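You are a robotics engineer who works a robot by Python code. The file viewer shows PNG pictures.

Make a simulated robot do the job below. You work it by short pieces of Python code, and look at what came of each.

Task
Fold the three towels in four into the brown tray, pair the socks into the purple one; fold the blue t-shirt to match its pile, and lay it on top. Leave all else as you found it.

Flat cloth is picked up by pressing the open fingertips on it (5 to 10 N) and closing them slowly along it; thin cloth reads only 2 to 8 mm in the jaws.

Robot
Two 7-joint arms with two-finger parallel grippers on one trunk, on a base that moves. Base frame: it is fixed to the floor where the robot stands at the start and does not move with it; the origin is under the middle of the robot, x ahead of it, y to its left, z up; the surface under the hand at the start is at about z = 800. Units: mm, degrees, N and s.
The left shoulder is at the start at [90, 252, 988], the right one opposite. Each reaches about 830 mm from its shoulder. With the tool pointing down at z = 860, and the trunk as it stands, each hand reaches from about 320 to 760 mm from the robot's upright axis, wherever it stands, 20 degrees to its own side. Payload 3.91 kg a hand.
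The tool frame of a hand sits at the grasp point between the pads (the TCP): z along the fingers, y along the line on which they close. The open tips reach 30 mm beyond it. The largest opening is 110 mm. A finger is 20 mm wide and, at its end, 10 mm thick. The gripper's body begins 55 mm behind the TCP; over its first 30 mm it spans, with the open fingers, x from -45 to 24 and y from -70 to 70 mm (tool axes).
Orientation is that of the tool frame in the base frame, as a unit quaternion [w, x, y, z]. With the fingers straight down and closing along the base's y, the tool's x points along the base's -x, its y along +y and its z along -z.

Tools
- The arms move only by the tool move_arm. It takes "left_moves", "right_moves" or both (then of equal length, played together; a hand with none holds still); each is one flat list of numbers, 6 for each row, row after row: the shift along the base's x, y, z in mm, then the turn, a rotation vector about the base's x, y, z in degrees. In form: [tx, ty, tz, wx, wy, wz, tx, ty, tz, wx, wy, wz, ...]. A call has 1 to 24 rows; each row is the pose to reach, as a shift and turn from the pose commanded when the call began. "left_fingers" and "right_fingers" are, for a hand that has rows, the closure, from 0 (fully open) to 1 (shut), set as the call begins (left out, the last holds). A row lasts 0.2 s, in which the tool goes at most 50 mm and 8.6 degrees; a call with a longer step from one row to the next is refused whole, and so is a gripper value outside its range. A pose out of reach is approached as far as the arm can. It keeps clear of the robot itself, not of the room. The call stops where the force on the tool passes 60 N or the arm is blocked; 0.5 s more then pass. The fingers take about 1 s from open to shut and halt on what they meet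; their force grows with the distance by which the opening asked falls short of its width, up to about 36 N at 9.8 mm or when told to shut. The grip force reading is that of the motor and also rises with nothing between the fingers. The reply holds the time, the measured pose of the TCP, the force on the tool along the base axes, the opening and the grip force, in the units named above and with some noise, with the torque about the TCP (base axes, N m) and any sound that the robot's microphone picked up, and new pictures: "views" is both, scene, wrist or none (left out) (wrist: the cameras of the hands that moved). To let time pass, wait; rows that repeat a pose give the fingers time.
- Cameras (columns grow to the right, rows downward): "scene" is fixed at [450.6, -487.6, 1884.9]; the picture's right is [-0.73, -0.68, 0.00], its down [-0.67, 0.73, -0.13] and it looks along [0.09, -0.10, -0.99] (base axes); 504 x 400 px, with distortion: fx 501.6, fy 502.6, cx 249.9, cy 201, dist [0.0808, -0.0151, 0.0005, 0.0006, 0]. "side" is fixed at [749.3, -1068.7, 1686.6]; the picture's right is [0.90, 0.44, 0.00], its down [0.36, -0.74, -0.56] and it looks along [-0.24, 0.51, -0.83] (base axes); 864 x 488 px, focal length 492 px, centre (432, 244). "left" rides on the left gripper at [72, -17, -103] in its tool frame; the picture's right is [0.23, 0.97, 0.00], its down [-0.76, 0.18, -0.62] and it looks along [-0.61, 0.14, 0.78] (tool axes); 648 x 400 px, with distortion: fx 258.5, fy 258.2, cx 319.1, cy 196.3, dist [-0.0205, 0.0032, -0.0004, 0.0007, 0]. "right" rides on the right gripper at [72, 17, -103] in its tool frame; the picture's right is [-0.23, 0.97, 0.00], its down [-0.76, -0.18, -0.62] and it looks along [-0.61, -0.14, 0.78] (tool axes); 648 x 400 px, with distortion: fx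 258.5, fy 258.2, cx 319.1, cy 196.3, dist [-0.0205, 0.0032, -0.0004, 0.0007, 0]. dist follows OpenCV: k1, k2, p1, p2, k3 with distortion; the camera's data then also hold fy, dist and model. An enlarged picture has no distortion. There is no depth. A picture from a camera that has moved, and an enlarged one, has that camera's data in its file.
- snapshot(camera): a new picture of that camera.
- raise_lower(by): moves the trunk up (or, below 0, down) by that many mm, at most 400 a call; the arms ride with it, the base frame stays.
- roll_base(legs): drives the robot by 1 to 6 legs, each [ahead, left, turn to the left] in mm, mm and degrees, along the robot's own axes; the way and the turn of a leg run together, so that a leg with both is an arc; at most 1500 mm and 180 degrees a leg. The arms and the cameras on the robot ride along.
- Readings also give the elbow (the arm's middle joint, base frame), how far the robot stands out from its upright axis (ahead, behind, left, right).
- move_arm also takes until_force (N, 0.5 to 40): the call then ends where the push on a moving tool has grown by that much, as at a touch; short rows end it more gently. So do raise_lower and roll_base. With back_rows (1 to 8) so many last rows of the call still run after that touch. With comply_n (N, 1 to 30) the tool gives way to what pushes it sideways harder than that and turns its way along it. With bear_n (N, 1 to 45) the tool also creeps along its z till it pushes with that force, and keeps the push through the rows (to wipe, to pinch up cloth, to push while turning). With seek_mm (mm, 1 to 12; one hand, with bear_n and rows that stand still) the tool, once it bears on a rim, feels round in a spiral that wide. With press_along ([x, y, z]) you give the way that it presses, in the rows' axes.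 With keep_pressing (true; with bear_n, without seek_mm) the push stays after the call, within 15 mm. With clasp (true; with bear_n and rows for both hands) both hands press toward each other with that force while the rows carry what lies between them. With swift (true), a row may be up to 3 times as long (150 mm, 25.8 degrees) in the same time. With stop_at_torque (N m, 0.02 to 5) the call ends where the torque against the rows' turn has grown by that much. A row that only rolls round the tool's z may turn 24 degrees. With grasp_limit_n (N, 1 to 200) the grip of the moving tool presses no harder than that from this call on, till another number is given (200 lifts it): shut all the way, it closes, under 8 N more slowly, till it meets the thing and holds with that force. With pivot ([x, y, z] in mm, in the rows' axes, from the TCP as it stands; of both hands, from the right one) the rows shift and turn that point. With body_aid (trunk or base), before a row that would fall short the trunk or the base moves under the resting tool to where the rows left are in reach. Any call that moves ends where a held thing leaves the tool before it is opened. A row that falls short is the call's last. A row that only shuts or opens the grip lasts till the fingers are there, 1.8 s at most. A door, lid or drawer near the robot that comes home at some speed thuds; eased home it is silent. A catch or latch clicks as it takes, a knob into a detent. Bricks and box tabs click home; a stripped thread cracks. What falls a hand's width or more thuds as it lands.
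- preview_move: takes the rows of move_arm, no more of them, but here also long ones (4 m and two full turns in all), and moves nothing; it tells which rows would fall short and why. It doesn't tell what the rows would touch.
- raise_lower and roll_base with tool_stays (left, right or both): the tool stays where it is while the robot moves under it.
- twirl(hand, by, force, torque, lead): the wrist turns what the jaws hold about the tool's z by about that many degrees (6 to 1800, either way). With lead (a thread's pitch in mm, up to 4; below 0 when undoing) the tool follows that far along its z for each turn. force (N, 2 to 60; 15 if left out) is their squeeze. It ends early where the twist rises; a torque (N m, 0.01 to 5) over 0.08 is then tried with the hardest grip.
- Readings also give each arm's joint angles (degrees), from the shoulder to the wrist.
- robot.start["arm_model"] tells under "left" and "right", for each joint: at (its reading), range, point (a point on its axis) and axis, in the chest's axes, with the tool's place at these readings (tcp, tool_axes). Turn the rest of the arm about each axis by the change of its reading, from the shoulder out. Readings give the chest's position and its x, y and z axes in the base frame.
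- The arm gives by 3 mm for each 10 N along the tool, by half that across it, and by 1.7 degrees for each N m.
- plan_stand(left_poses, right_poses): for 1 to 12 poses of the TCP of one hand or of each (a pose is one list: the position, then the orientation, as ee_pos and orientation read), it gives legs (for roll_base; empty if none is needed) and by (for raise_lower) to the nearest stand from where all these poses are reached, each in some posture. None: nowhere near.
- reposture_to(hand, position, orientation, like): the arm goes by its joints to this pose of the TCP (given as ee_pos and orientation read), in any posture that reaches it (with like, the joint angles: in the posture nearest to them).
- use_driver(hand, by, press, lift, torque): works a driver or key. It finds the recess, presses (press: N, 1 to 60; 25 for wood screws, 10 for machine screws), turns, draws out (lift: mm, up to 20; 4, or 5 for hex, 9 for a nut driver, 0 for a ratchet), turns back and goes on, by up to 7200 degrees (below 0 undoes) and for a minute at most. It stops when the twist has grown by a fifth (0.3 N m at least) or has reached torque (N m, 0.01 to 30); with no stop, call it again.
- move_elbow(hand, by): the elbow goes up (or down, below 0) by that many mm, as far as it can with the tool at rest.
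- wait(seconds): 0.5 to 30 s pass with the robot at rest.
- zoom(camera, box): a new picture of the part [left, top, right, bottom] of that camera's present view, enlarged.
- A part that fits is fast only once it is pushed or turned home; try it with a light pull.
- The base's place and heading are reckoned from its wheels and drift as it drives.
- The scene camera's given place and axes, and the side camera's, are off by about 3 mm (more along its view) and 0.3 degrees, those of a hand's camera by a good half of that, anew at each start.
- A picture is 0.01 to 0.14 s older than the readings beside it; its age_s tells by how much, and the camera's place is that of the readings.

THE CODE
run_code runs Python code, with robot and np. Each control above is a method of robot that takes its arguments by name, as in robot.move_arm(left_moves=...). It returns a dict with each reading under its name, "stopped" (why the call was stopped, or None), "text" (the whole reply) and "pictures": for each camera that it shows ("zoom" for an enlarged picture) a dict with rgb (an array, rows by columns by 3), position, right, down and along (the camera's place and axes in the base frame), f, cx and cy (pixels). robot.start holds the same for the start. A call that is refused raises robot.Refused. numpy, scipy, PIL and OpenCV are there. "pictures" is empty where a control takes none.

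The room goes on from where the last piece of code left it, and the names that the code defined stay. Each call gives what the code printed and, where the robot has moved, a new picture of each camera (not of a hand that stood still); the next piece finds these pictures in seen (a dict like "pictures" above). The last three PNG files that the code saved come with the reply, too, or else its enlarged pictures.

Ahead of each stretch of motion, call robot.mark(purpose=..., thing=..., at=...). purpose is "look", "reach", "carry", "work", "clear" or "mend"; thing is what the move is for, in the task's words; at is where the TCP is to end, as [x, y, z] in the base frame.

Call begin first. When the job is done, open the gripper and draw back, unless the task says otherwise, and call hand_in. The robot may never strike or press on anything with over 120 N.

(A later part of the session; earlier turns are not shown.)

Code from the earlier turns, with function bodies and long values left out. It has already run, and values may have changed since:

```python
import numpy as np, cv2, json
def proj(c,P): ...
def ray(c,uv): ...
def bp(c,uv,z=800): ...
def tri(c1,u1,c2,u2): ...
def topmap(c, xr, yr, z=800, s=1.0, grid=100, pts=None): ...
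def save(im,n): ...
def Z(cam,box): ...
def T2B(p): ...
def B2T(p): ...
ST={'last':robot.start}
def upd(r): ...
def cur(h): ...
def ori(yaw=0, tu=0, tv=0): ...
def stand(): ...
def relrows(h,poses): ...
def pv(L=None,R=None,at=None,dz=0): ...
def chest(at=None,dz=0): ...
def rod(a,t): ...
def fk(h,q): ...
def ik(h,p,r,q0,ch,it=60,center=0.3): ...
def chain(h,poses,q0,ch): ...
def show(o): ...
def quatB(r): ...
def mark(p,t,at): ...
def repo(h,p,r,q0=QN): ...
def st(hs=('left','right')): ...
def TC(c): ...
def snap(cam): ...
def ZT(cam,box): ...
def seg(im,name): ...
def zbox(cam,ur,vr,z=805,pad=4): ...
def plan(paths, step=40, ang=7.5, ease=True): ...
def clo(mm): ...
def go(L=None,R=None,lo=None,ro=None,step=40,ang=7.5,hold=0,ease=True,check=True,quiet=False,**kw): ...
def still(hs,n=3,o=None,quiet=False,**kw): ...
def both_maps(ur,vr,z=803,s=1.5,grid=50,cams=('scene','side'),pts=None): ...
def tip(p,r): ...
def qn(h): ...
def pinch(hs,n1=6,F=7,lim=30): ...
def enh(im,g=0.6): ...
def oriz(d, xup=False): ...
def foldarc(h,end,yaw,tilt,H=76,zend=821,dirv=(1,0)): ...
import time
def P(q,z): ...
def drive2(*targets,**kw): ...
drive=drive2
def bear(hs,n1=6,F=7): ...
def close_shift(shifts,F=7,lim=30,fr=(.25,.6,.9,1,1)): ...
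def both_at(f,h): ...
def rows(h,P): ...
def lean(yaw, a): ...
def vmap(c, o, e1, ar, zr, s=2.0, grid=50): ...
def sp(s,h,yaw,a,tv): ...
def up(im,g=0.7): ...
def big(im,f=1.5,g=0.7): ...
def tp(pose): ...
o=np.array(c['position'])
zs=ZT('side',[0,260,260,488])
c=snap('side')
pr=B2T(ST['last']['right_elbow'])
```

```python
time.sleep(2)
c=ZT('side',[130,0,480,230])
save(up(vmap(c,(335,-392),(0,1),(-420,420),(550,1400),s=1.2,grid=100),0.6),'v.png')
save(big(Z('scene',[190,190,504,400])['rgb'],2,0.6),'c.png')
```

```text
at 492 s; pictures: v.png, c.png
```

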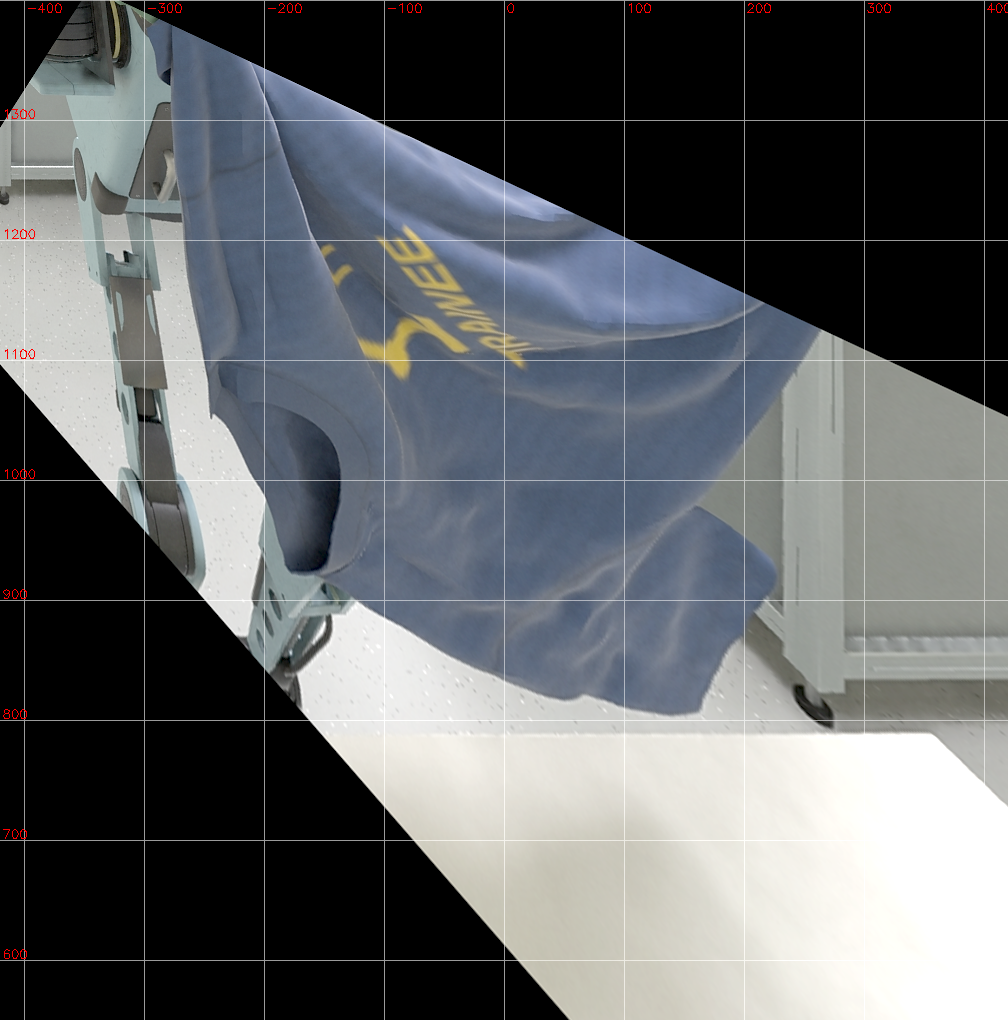

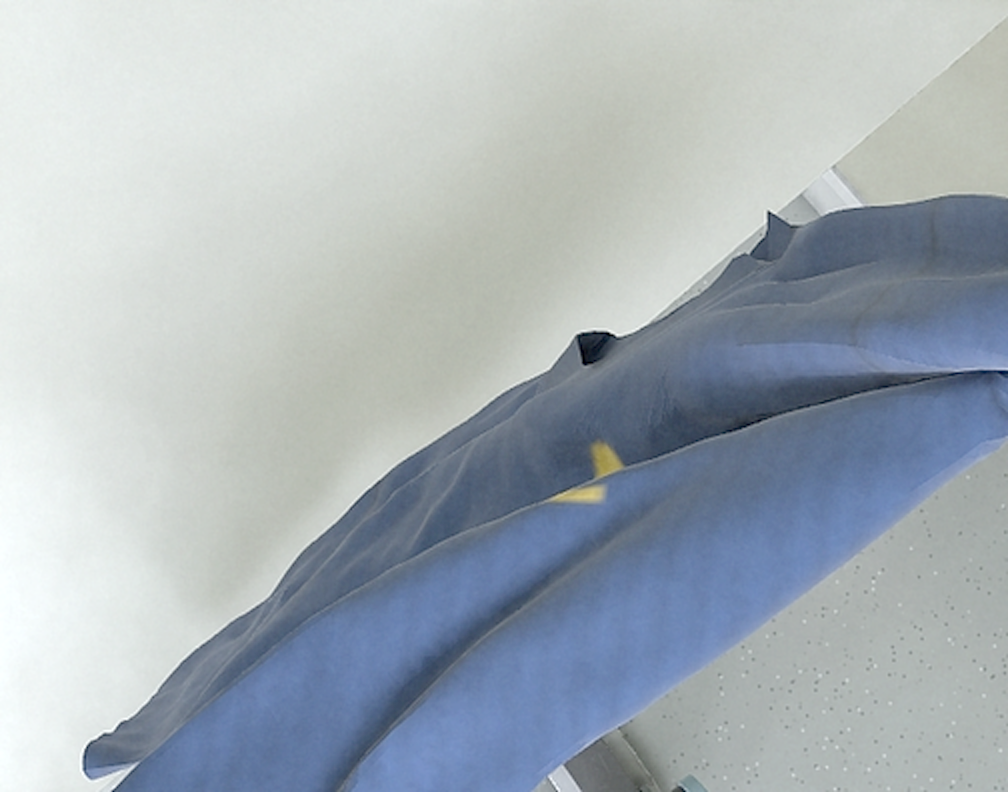

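```python
Lp=[([300,-55,1230],lean(-35,55)),([270,-45,1110],lean(-35,34))]
Rp=[([300,-695,1265],lean(35,56)),([270,-705,1130],lean(35,34))]
show(chain('right',Rp,ST['last']['right_joint angles'],chest())); show(chain('left',Lp,ST['last']['left_joint angles'],chest()))
mark('work','spread the blue t-shirt',Rp[-1][0])
r=go(L=Lp,R=Rp,step=30)
print(B2T(r['right_elbow']),r['stands out'])
time.sleep(2)
c=ZT('side',[130,0,480,280])
save(up(vmap(c,(270,-392),(0,1),(-420,420),(450,1200),s=1.2,grid=100),0.6),'v.png')
save(big(c['rgb'],1.6,0.6),'a.png')
```

```text
[116  80 -46 120 104 -73  12] err 0 margin 24 [  -3. -947. 1174.]
    [104  85 -51 129 101 -79  12] err 0 margin 15 [ -28. -953. 1161.]
    [106  81 -42 124 101 -69  13] err 0 margin 20 [ -13.  207. 1164.]
    [ 98  85 -48 131  98 -77  13] err 0 margin 13 [ -29.  210. 1156.]
left p [ 270.4  -44.7 1109.7] z-axis [ 46. -32. -83.] F [1.  0.1 0.8] open 2.7 grip 36.2 q [101  85 -51 131  98 -76  13]
right p [ 269.8 -704.8 1129. ] z-axis [ 46.  32. -83.] F [ 0.6  0.3 -0.5] open 3.0 grip 36.1 q [116  86 -62 129 101 -78  12]
[ -32.1 -953.1 1166.9] [440.0, 280.0, 650.0, 650.0]
at 496 s; pictures: scene, right, left, side, v.png, a.png
```

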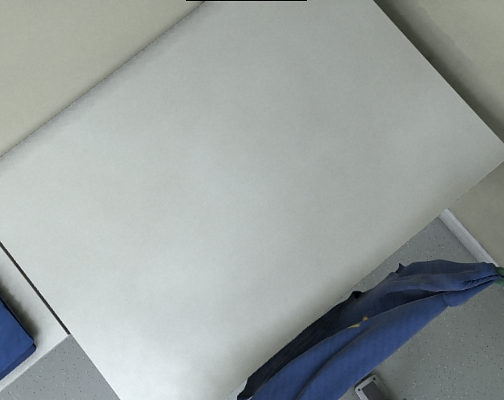

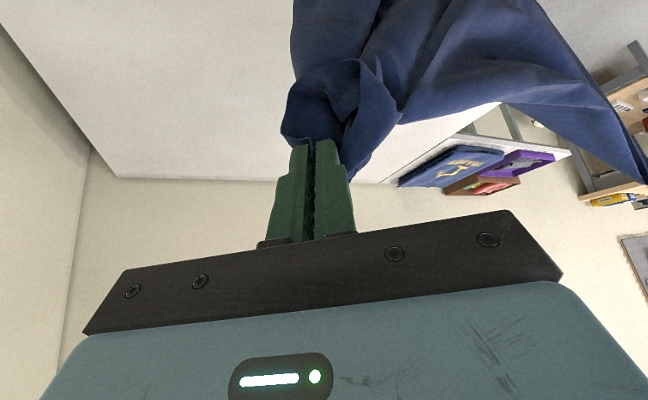

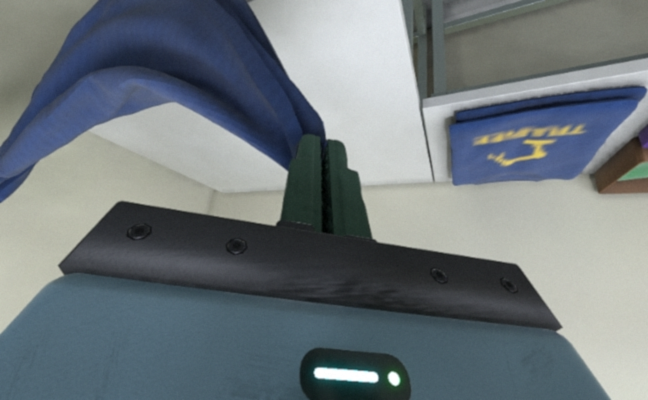

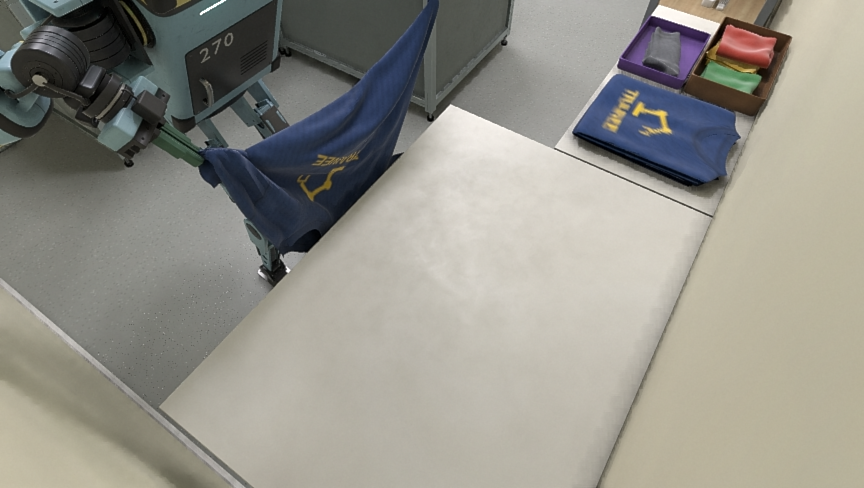

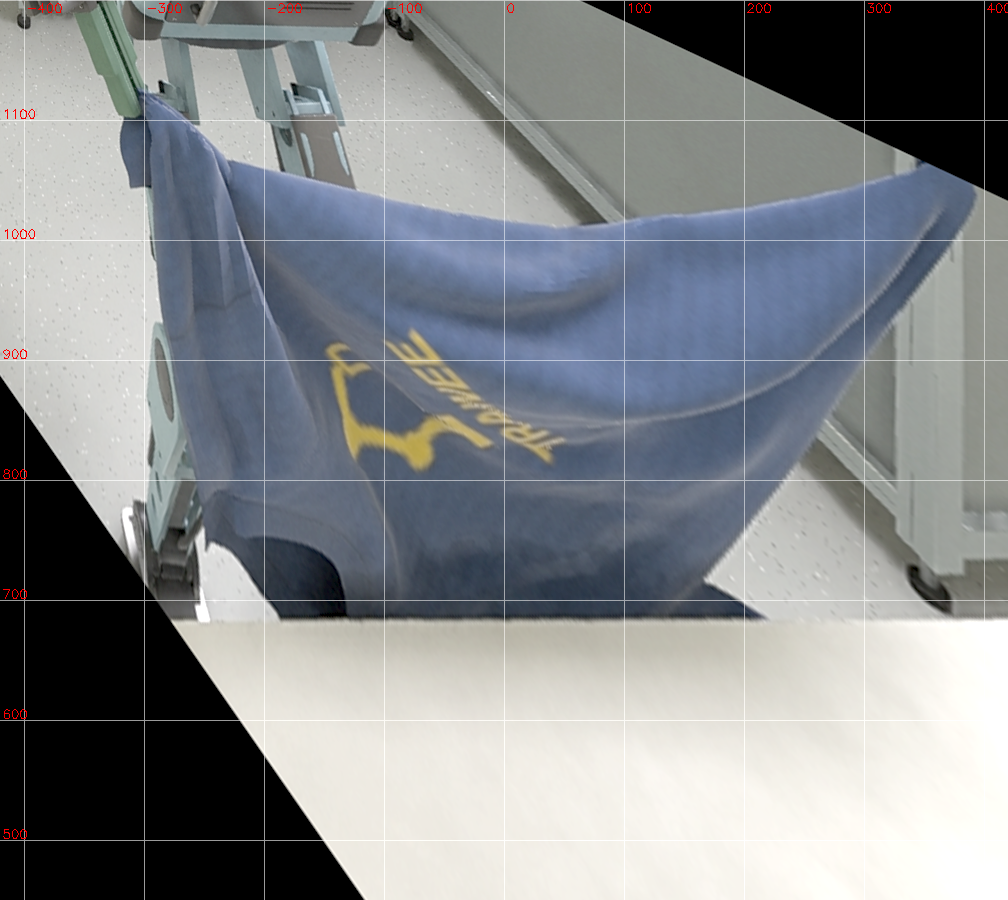

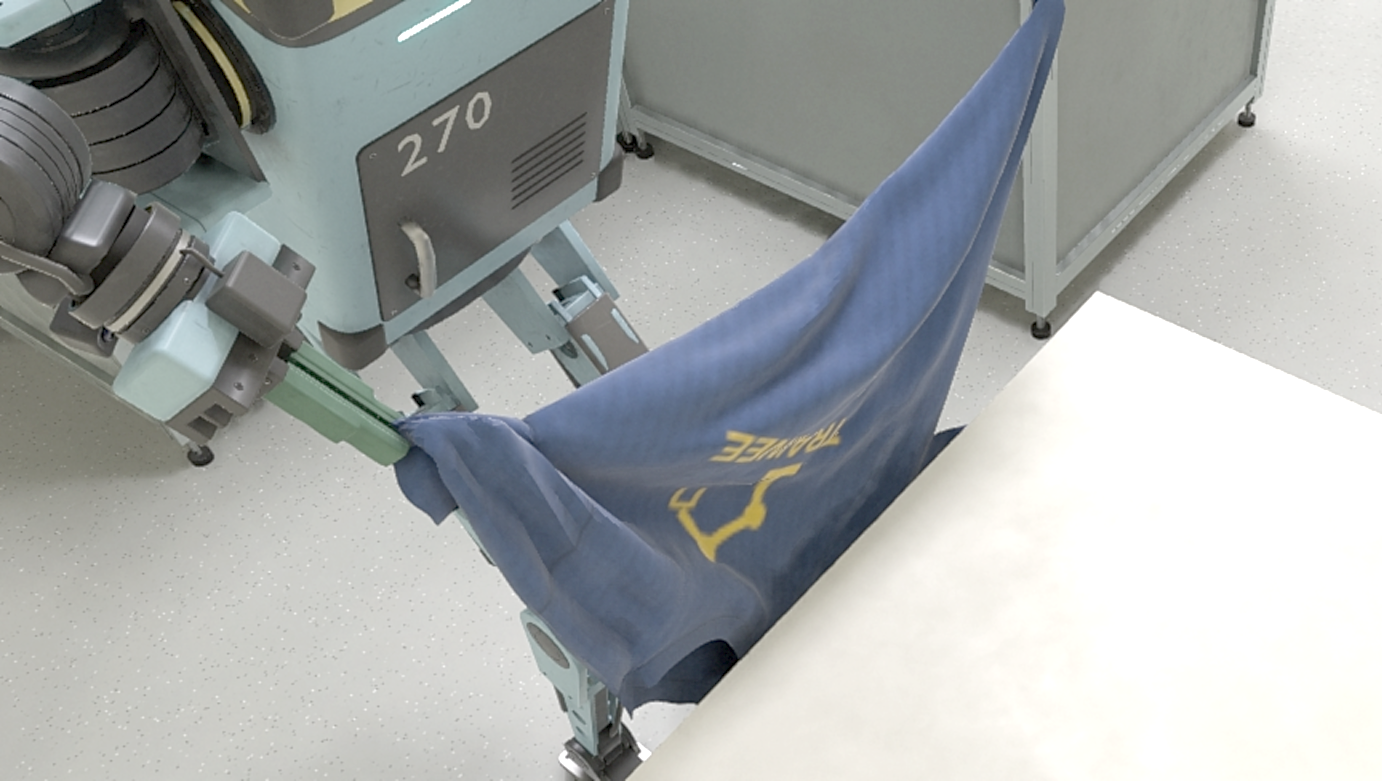

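```python
Lp=[([300,-95,1210],lean(-35,50)),([330,-145,1310],lean(-35,66))]
Rp=[([300,-750,1225],lean(22,50)),([330,-800,1320],lean(10,66))]
show(chain('right',Rp,ST['last']['right_joint angles'],chest())); show(chain('left',Lp,ST['last']['left_joint angles'],chest()))
ch=chest((190,-290,0))
show(chain('right',[([740,-715,1200],lean(10,50)),([810,-690,1000],lean(15,32)),([850,-660,850],lean(15,25)),([560,-270,900],ori(0)),([560,-270,832],ori(0))],ST['last']['right_joint angles'],ch))
show(chain('left',[([740,-65,1210],lean(-35,50)),([800,-65,1100],lean(-35,40)),([800,-65,1080],lean(-35,40))],ST['last']['left_joint angles'],ch))
```

```text
[111  86 -46 122  97 -75  18] err 0 margin 22 [ -39. -954. 1170.]
    [112  82 -37 113  85 -75  23] err 0 margin 31 [ -15. -950. 1172.]
    [110  74 -46 127  96 -74  22] err 0 margin 17 [  27.  196. 1164.]
    [119  62 -45 121  87 -71  29] err 0 margin 23 [  89.  165. 1184.]
    [113  75 -57 106  81 -73  20] err 0 margin 38 [ 359. -857. 1165.]
    [101  62 -69  90  77 -67  12] err 0 margin 48 [ 426. -823. 1119.]
    [ 92  48 -74  71  73 -59   8] err 0 margin 56 [ 479. -768. 1064.]
    [ 115   10 -101  110   86  -80  100] err 0 margin 33 [ 583. -573. 1146.]
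    [ 105   10 -103  106   76  -79   99] err 0 margin 33 [ 577. -571. 1089.]
    [116  56 -58 110  85 -74  20] err 0 margin 34 [ 457.  224. 1171.]
    [111  51 -69  99  82 -69  13] err 0 margin 45 [ 483.  202. 1148.]
    [110  51 -70 100  80 -67  14] err 0 margin 44 [ 480.  204. 1141.]
at 496 s; pictures: none, as the robot has not moved
```

```python
mark('work','spread the blue t-shirt',[800,-690,1020])
r=go(L=Lp,R=Rp,step=32,quiet=True)
r=drive((190,-290,0))
pl=cur('left')[0]; pr=cur('right')[0]; print(pl,pr)
Lp=[([740,-65,1215],lean(-35,52)),([800,-65,1110],lean(-35,40))]
Rp=[([745,-715,1205],lean(10,50)),([815,-700,1050],lean(15,34))]
r=go(L=Lp,R=Rp,step=30)
save(big(Z('side',[280,60,720,440])['rgb'],1.6,0.6),'a.png')
save(up(both_maps((340,1050),(-850,0),z=808,s=1.0,grid=100),0.6),'m.png')
```

```text
drive [[334.  81.  -0.]] None -> stand [ 195.3 -288.1    0.4]
[ 672.4  -60.7 1310. ] [ 675.1 -715.8 1320.5]
left p [ 799.3  -65.4 1110.4] z-axis [ 53. -37. -76.] F [1.1 0.1 0.9] open 2.7 grip 36.6 q [108  50 -62 101  79 -74  14]
right p [ 814.1 -699.9 1050.1] z-axis [ 54.  15. -83.] F [ 0.2 -0.2 -0.2] open 3.0 grip 35.8 q [112  66 -76  91  82 -67  11]
at 505 s; pictures: scene, right, left, side, a.png, m.png
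```

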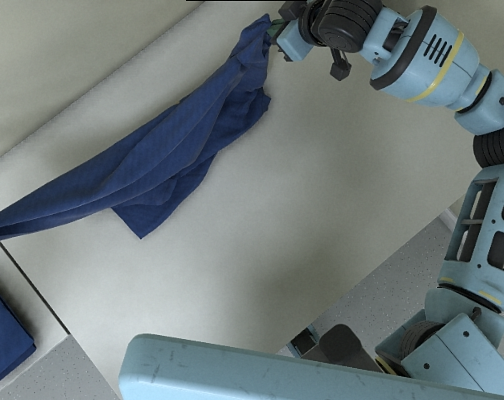

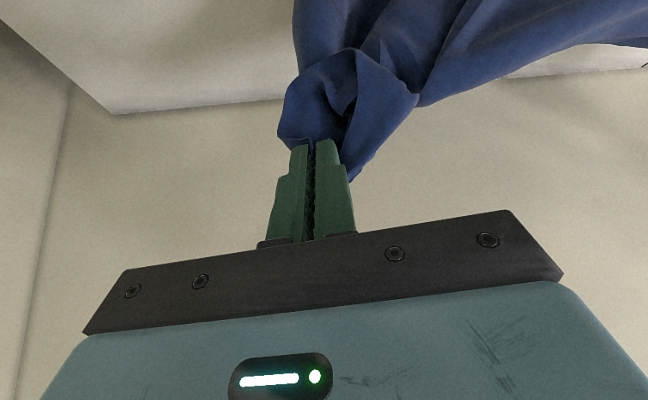

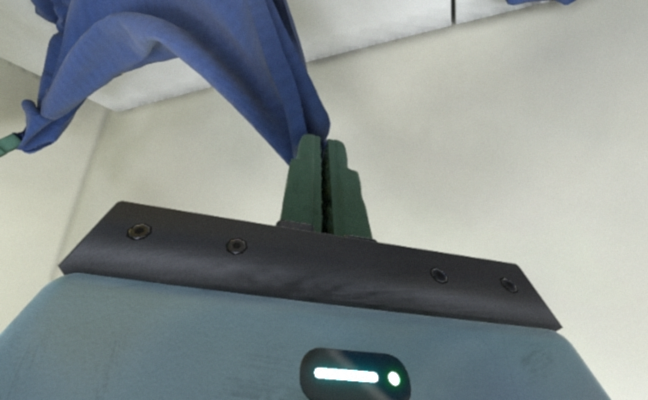

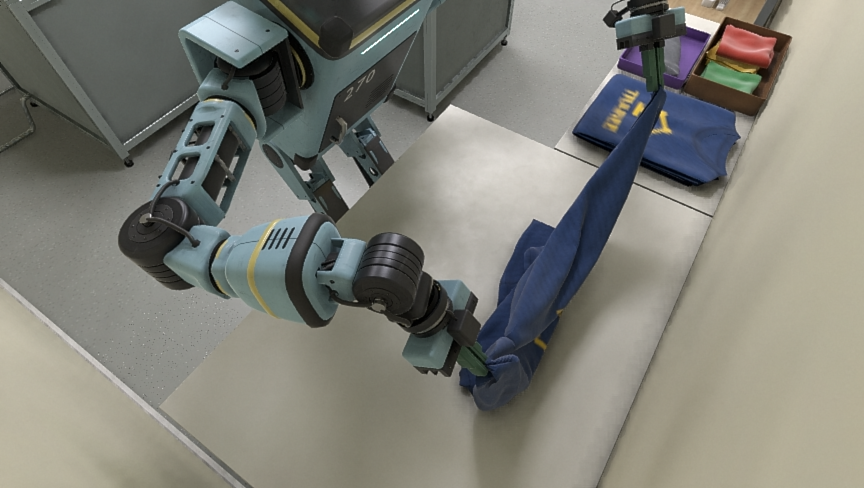

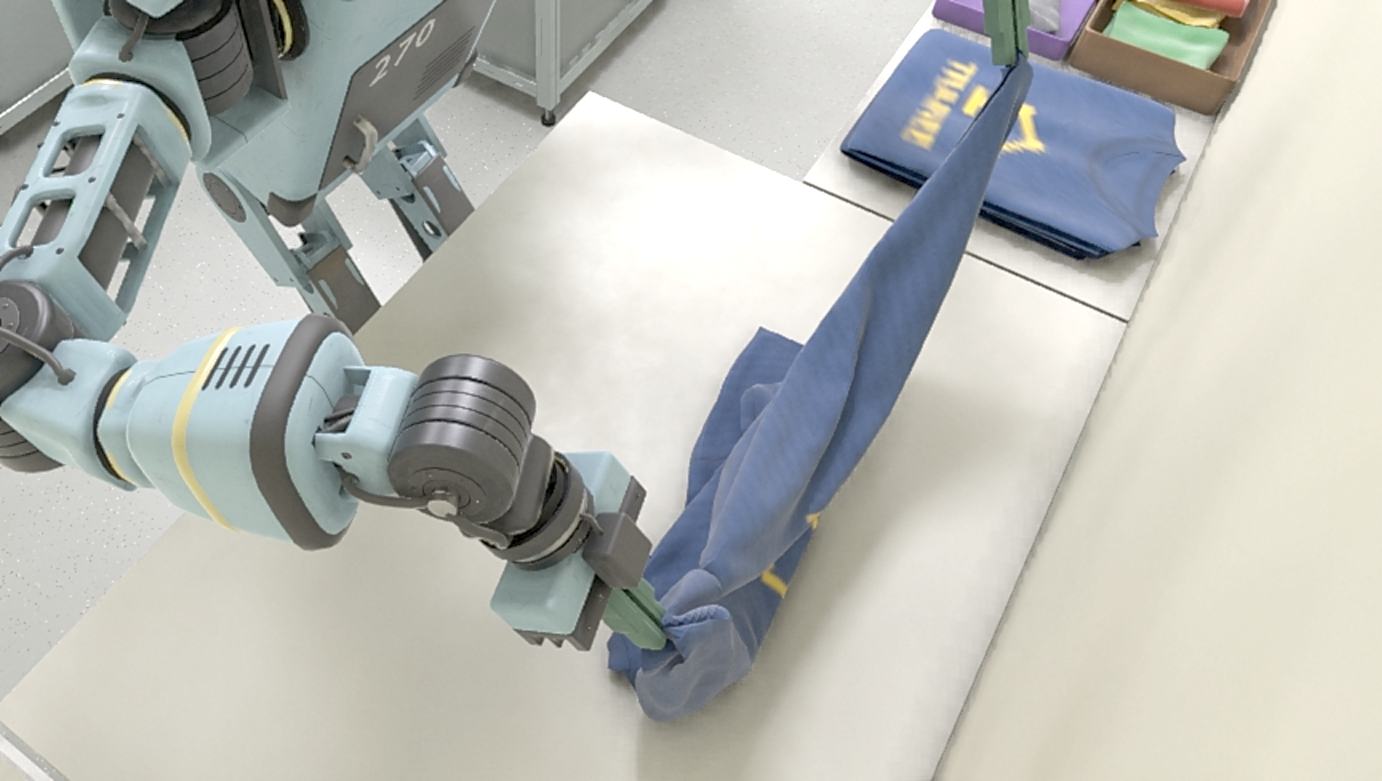

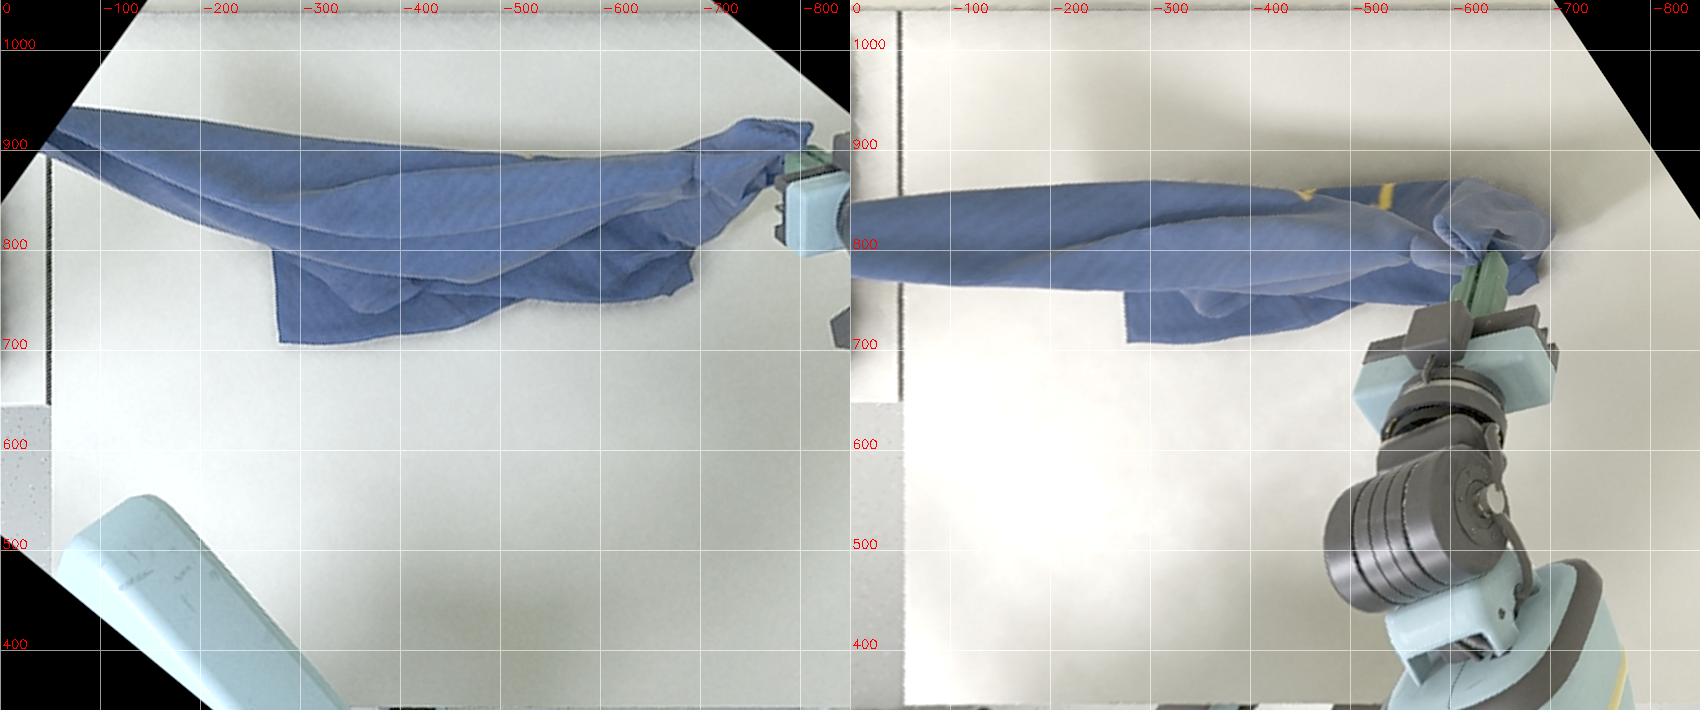

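```python
mark('work','spread the blue t-shirt',[865,-690,860])
go(R=[([850,-695,950],lean(12,30)),([868,-685,865],lean(12,28))],step=30,quiet=True)
still(('right',),n=2,o=50,quiet=True)
mark('reach','the shoulder of the blue t-shirt',[735,-450,831])
go(R=[([820,-680,925],lean(12,22)),([700,-520,925],ori(0,5))],ro=46)
save(up(both_maps((640,940),(-720,-220),z=808,s=1.7,grid=50,cams=('scene','side')),0.55),'m.png')
save(up(both_maps((640,940),(-720,-220),z=803,s=2.4,grid=50,cams=('right',)),0.55),'m2.png')
```

```text
right p [ 700.1 -520.3  925. ] z-axis [   9.   -0. -100.] F [-0.2  0.4  0.1] open 46.4 grip 0.0 q [107  49 -86 108  80 -87  60]
at 510 s; pictures: scene, right, side, m.png, m2.png
```

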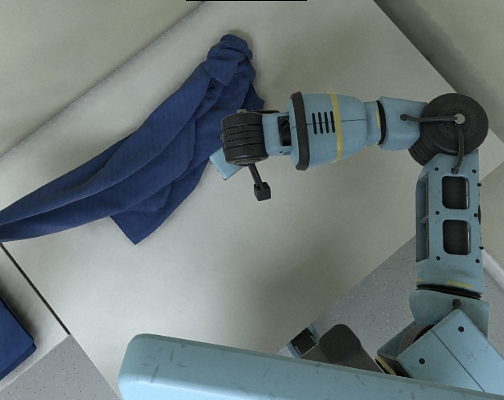

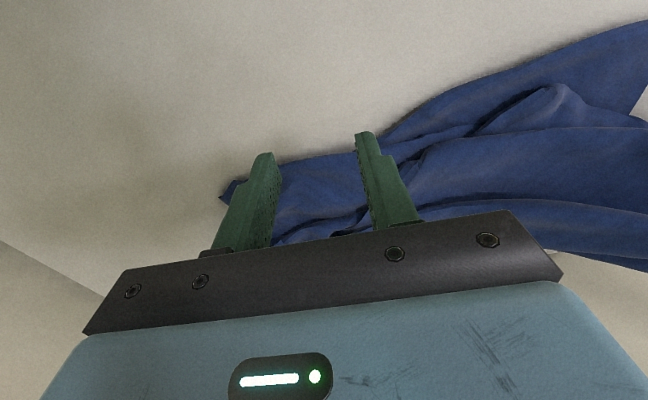

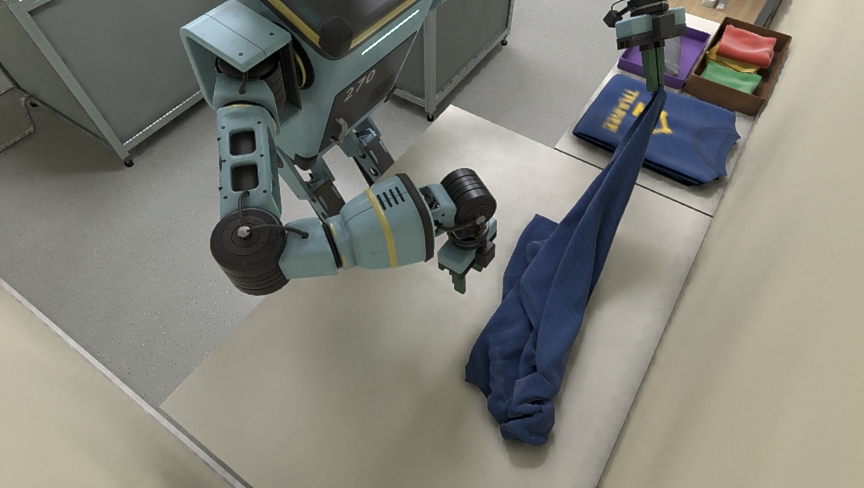

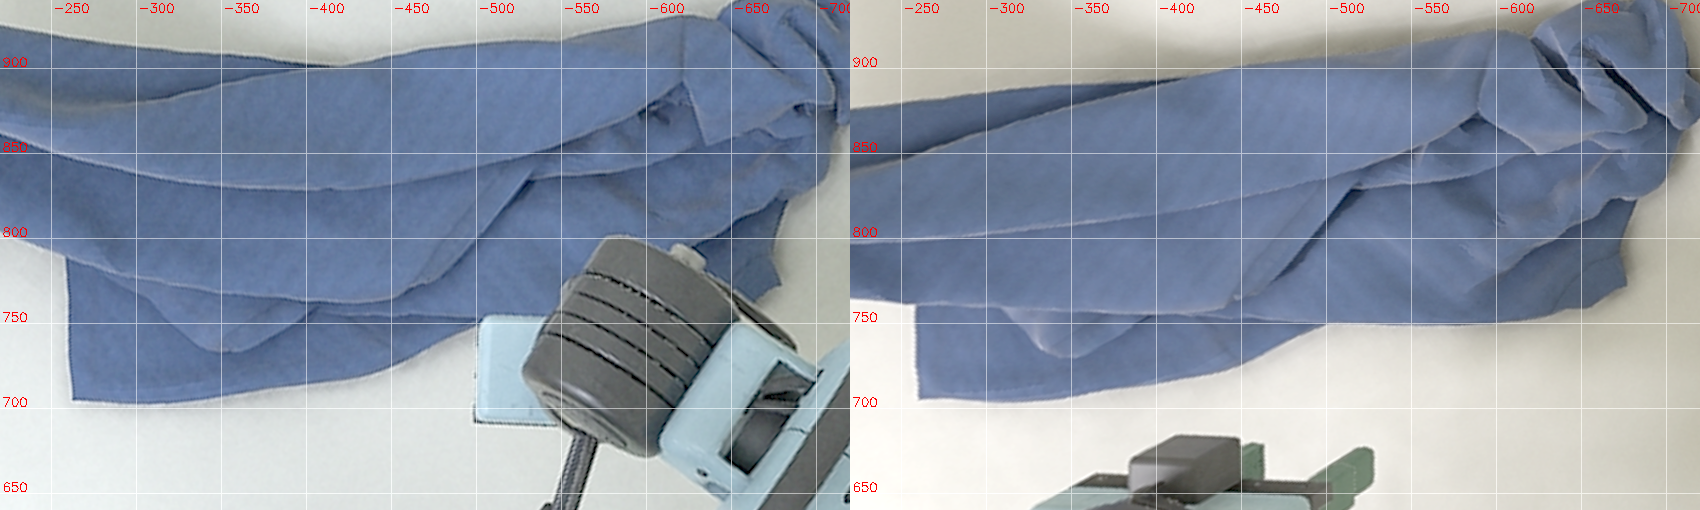

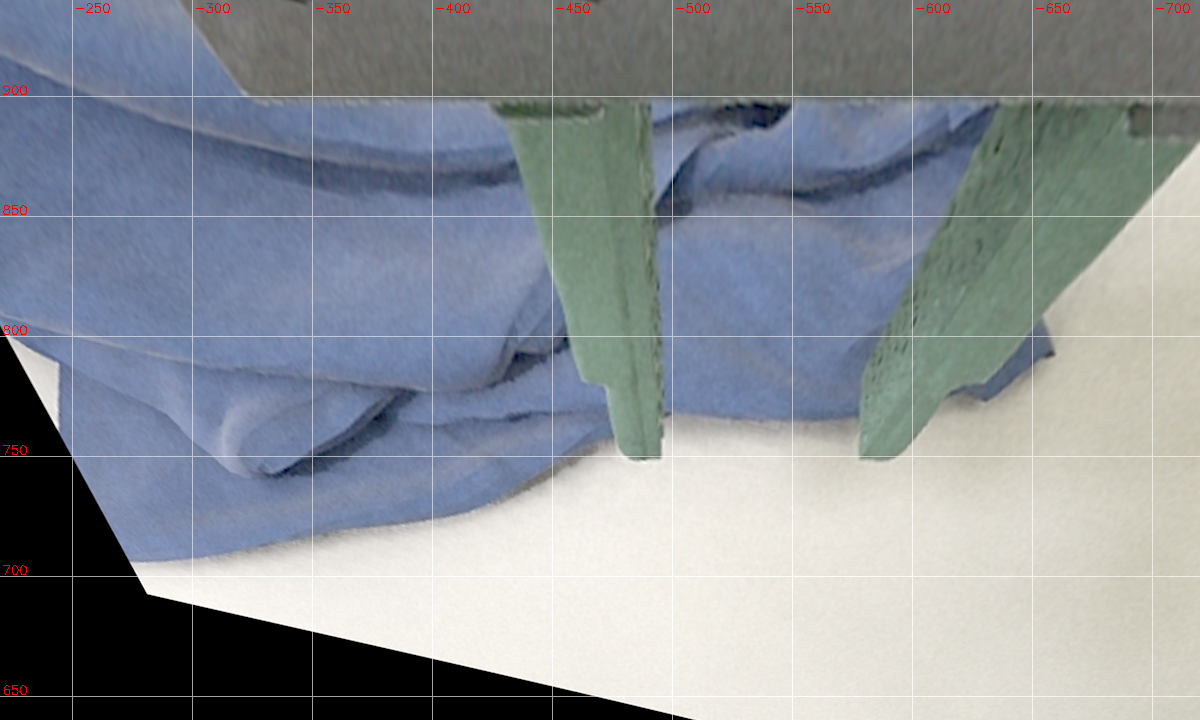

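```python
zr=ZT('right',[290,60,520,200])
def stretch(im,lo=2,hi=98,mask=None):
    im=im.astype(float); g=im.mean(2); m=(im[...,2]>im[...,0]*1.25)&(im[...,2]>im[...,1]*1.1)
    a,b=np.percentile(g[m],[lo,hi]); return np.clip((g-a)/(b-a)*230+12,0,255).astype(np.uint8)[...,None].repeat(3,2)
save(cv2.resize(stretch(zr['rgb']),None,fx=2,fy=2,interpolation=cv2.INTER_CUBIC),'a.png')
zs=ZT('side',[455,200,585,400]); 
save(stretch(topmap(zs,(690,860),(-700,-250),z=808,s=3,grid=0)),'b.png')
save(stretch(topmap(zr,(700,870),(-680,-230),z=803,s=3,grid=0)),'c.png')
```

```text
at 510 s; pictures: a.png, b.png, c.png
```

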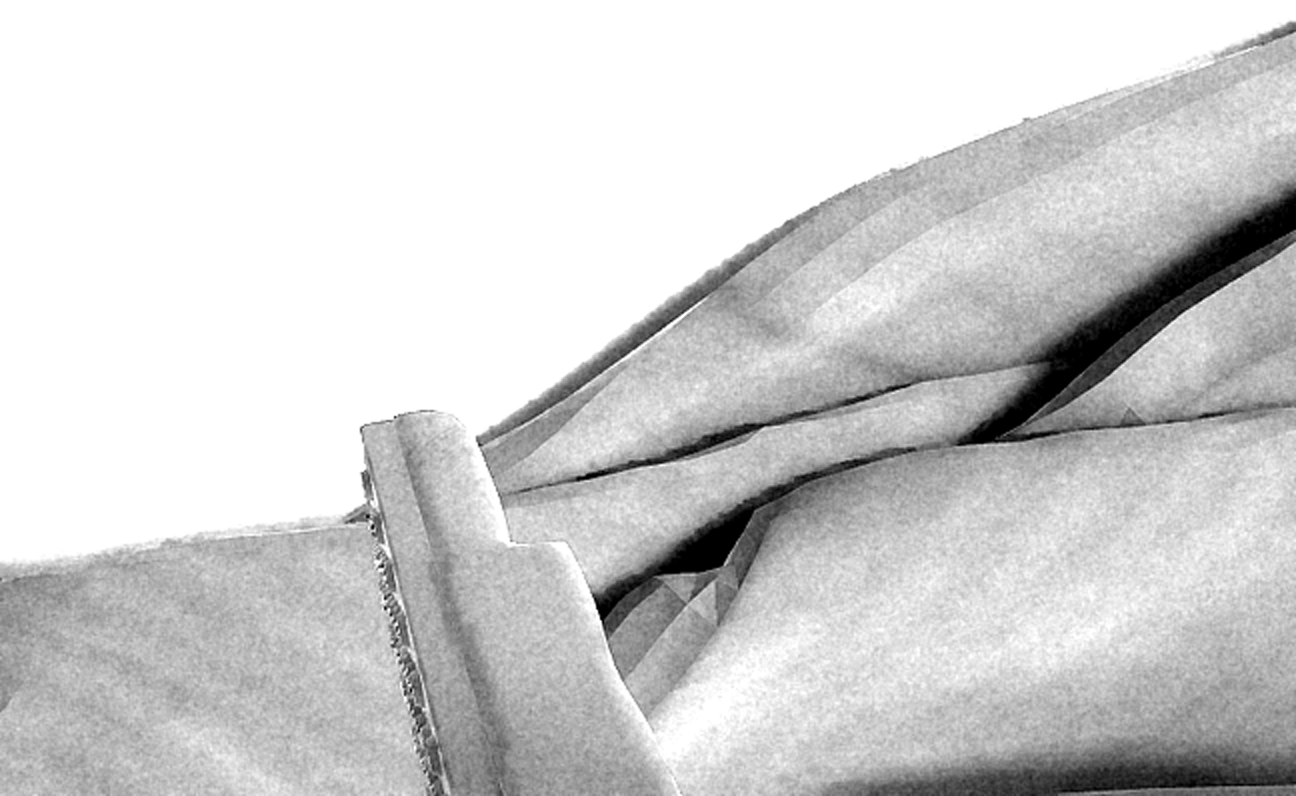

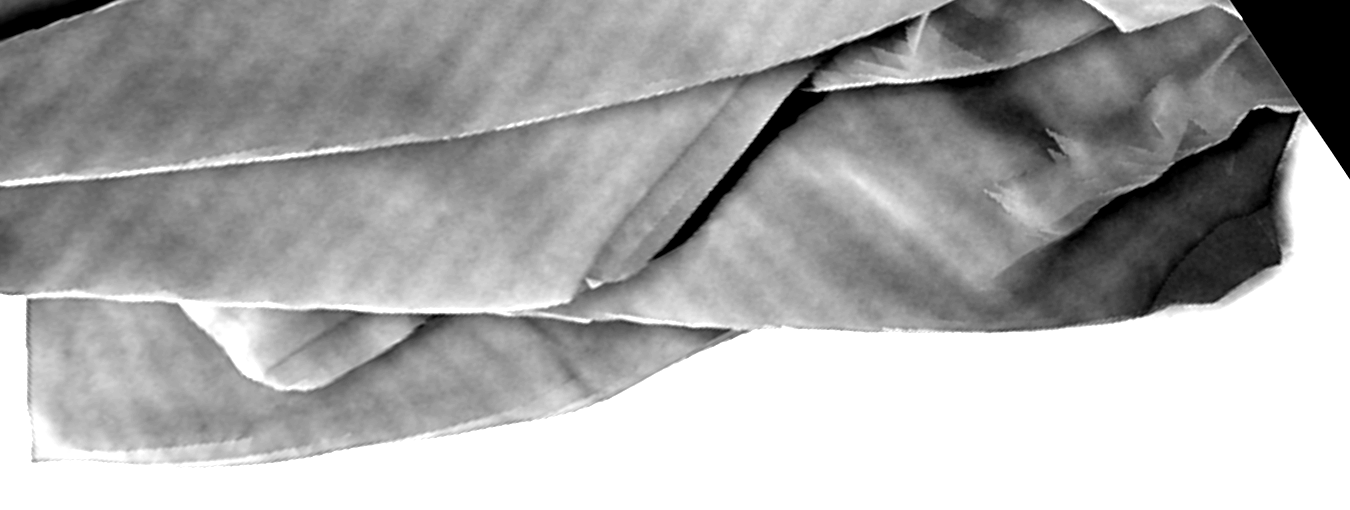

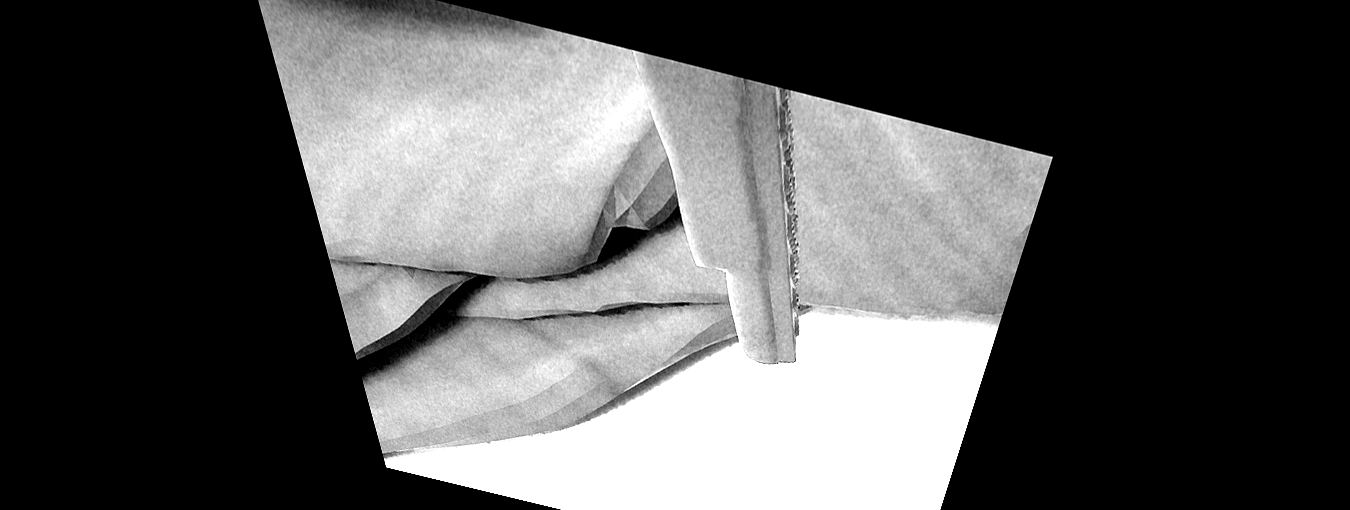

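```python
G=np.array([745,-425.])
go(R=[(P(G+[-8,-12],872),ori(22,2)),(P(G,837),ori(27))],ro=42,step=26)
r=pinch(('right',))
save(big(Z('right',[200,30,460,190])['rgb'],1.6,0.6),'r.png')
```

```text
right p [ 745.7 -424.7  837. ] z-axis [  -1.    0. -100.] F [ 0.  -0.1  0.1] open 42.6 grip 0.1 q [101  28 -91  84  79 -82  31]
right p [ 745.5 -424.5  830.8] z-axis [   0.   -1. -100.] F [-0.3 -0.5  6.3] open 41.8 grip 0.2 q [101  27 -91  84  77 -81  31]
dt 2.2
right p [ 745.7 -424.6  830.8] z-axis [   1.    0. -100.] F [0.8 0.2 7.5] open 2.3 grip 36.0 q [100  28 -91  84  78 -81  31]
at 516 s; pictures: scene, right, side, r.png
```

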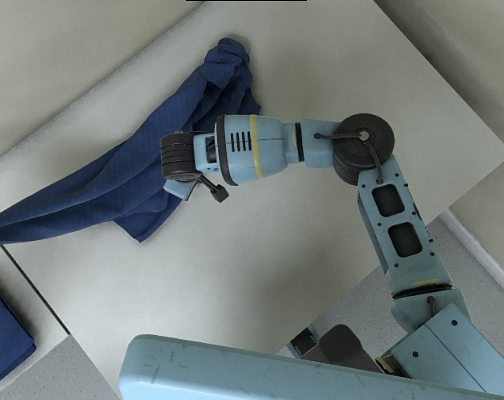

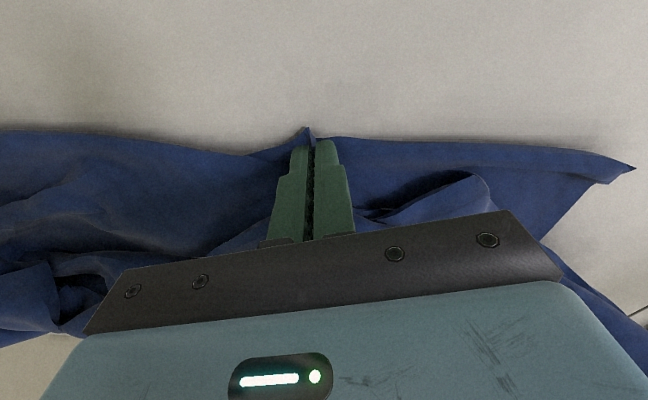

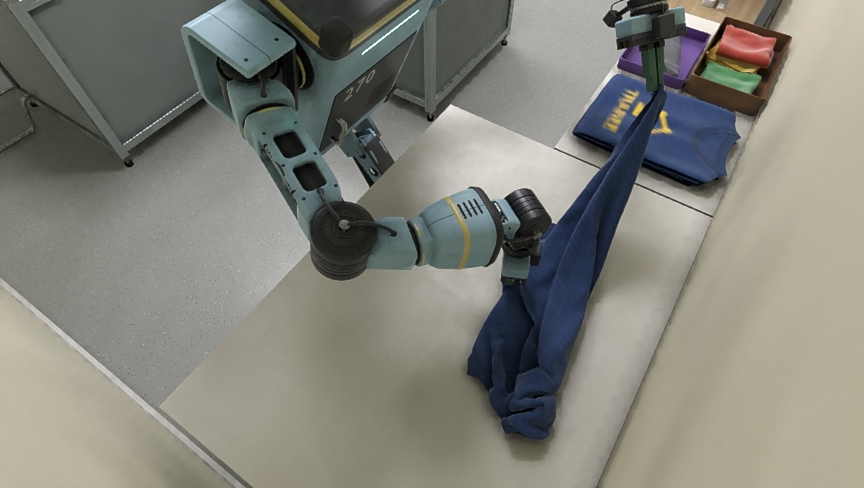

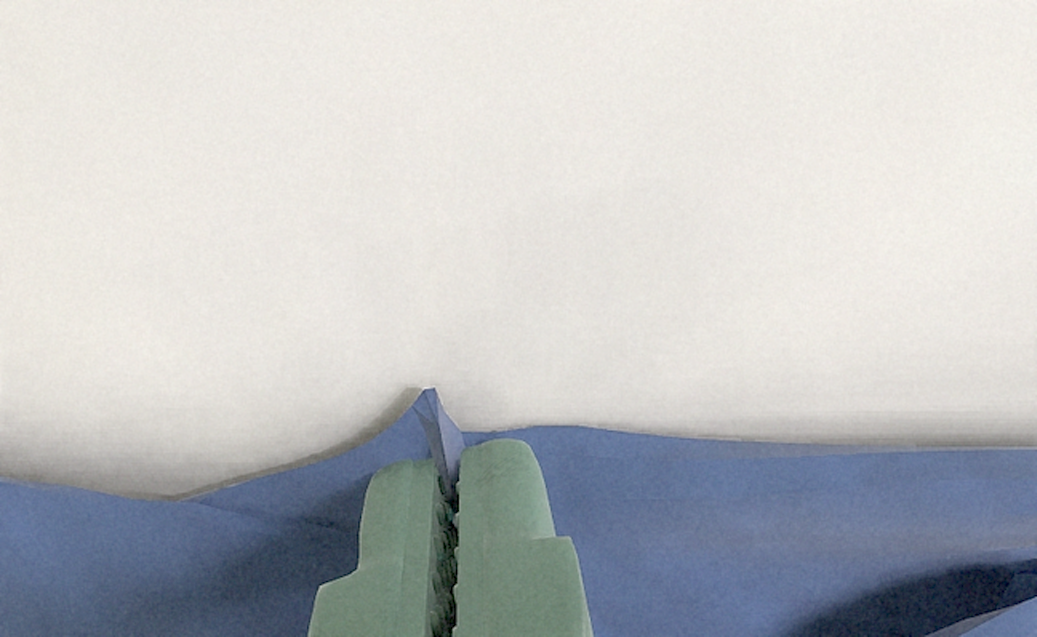

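```python
Rp=[([735,-445,930],ori(38,10)),([720,-530,1100],ori(55,30)),([730,-620,1280],ori(68,52)),([770,-650,1450],ori(75,72))]
Lp=[([790,-62,1135],lean(-35,42)),([770,-55,1220],lean(-33,52)),([765,-50,1330],lean(-30,64)),([775,-45,1450],lean(-25,76))]
show(chain('right',Rp,ST['last']['right_joint angles'],chest())); show(chain('left',Lp,ST['last']['left_joint angles'],chest()))
print([round(np.linalg.norm(tp(a)-tp(b))) for a,b in zip(Lp,Rp)])
mark('work','spread the blue t-shirt',Rp[-1][0])
r=go(L=Lp,R=Rp,step=32)
time.sleep(2)
c=ZT('side',[330,0,720,440])
save(big(c['rgb'],1.8,0.6),'a.png')
```

```text
[115  36 -96 101  80 -80  29] err 0 margin 35 [ 548. -710. 1151.]
    [129  54 -87 118  77 -86   9] err 0 margin 26 [ 472. -792. 1209.]
    [134  63 -67 112  74 -89 -22] err 0 margin 26 [ 427. -822. 1221.]
    [137  50 -52  90  61 -86 -45] err 0 margin 29 [ 468. -780. 1257.]
    [113  52 -66 102  83 -72  15] err 0 margin 42 [ 482.  211. 1158.]
    [118  55 -61 106  84 -71  19] err 0 margin 38 [ 467.  223. 1179.]
    [124  52 -53 102  82 -72  22] err 0 margin 42 [ 474.  213. 1205.]
    [131  43 -47  90  73 -74  22] err 0 margin 39 [ 499.  176. 1245.]
[434, 485, 564, 596]
left p [ 776.1  -45.6 1449.9] z-axis [ 88. -42. -24.] F [ 0.8 -1.1  1.2] open 2.7 grip 35.9 q [133  44 -48  90  74 -73  22]
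right p [ 770.  -650.1 1446.5] z-axis [ 95.  -1. -31.] F [ 1.   1.1 -0.7] open 2.3 grip 36.4 q [147  54 -68  90  67 -79 -41]
at 523 s; pictures: scene, right, left, side, a.png
```

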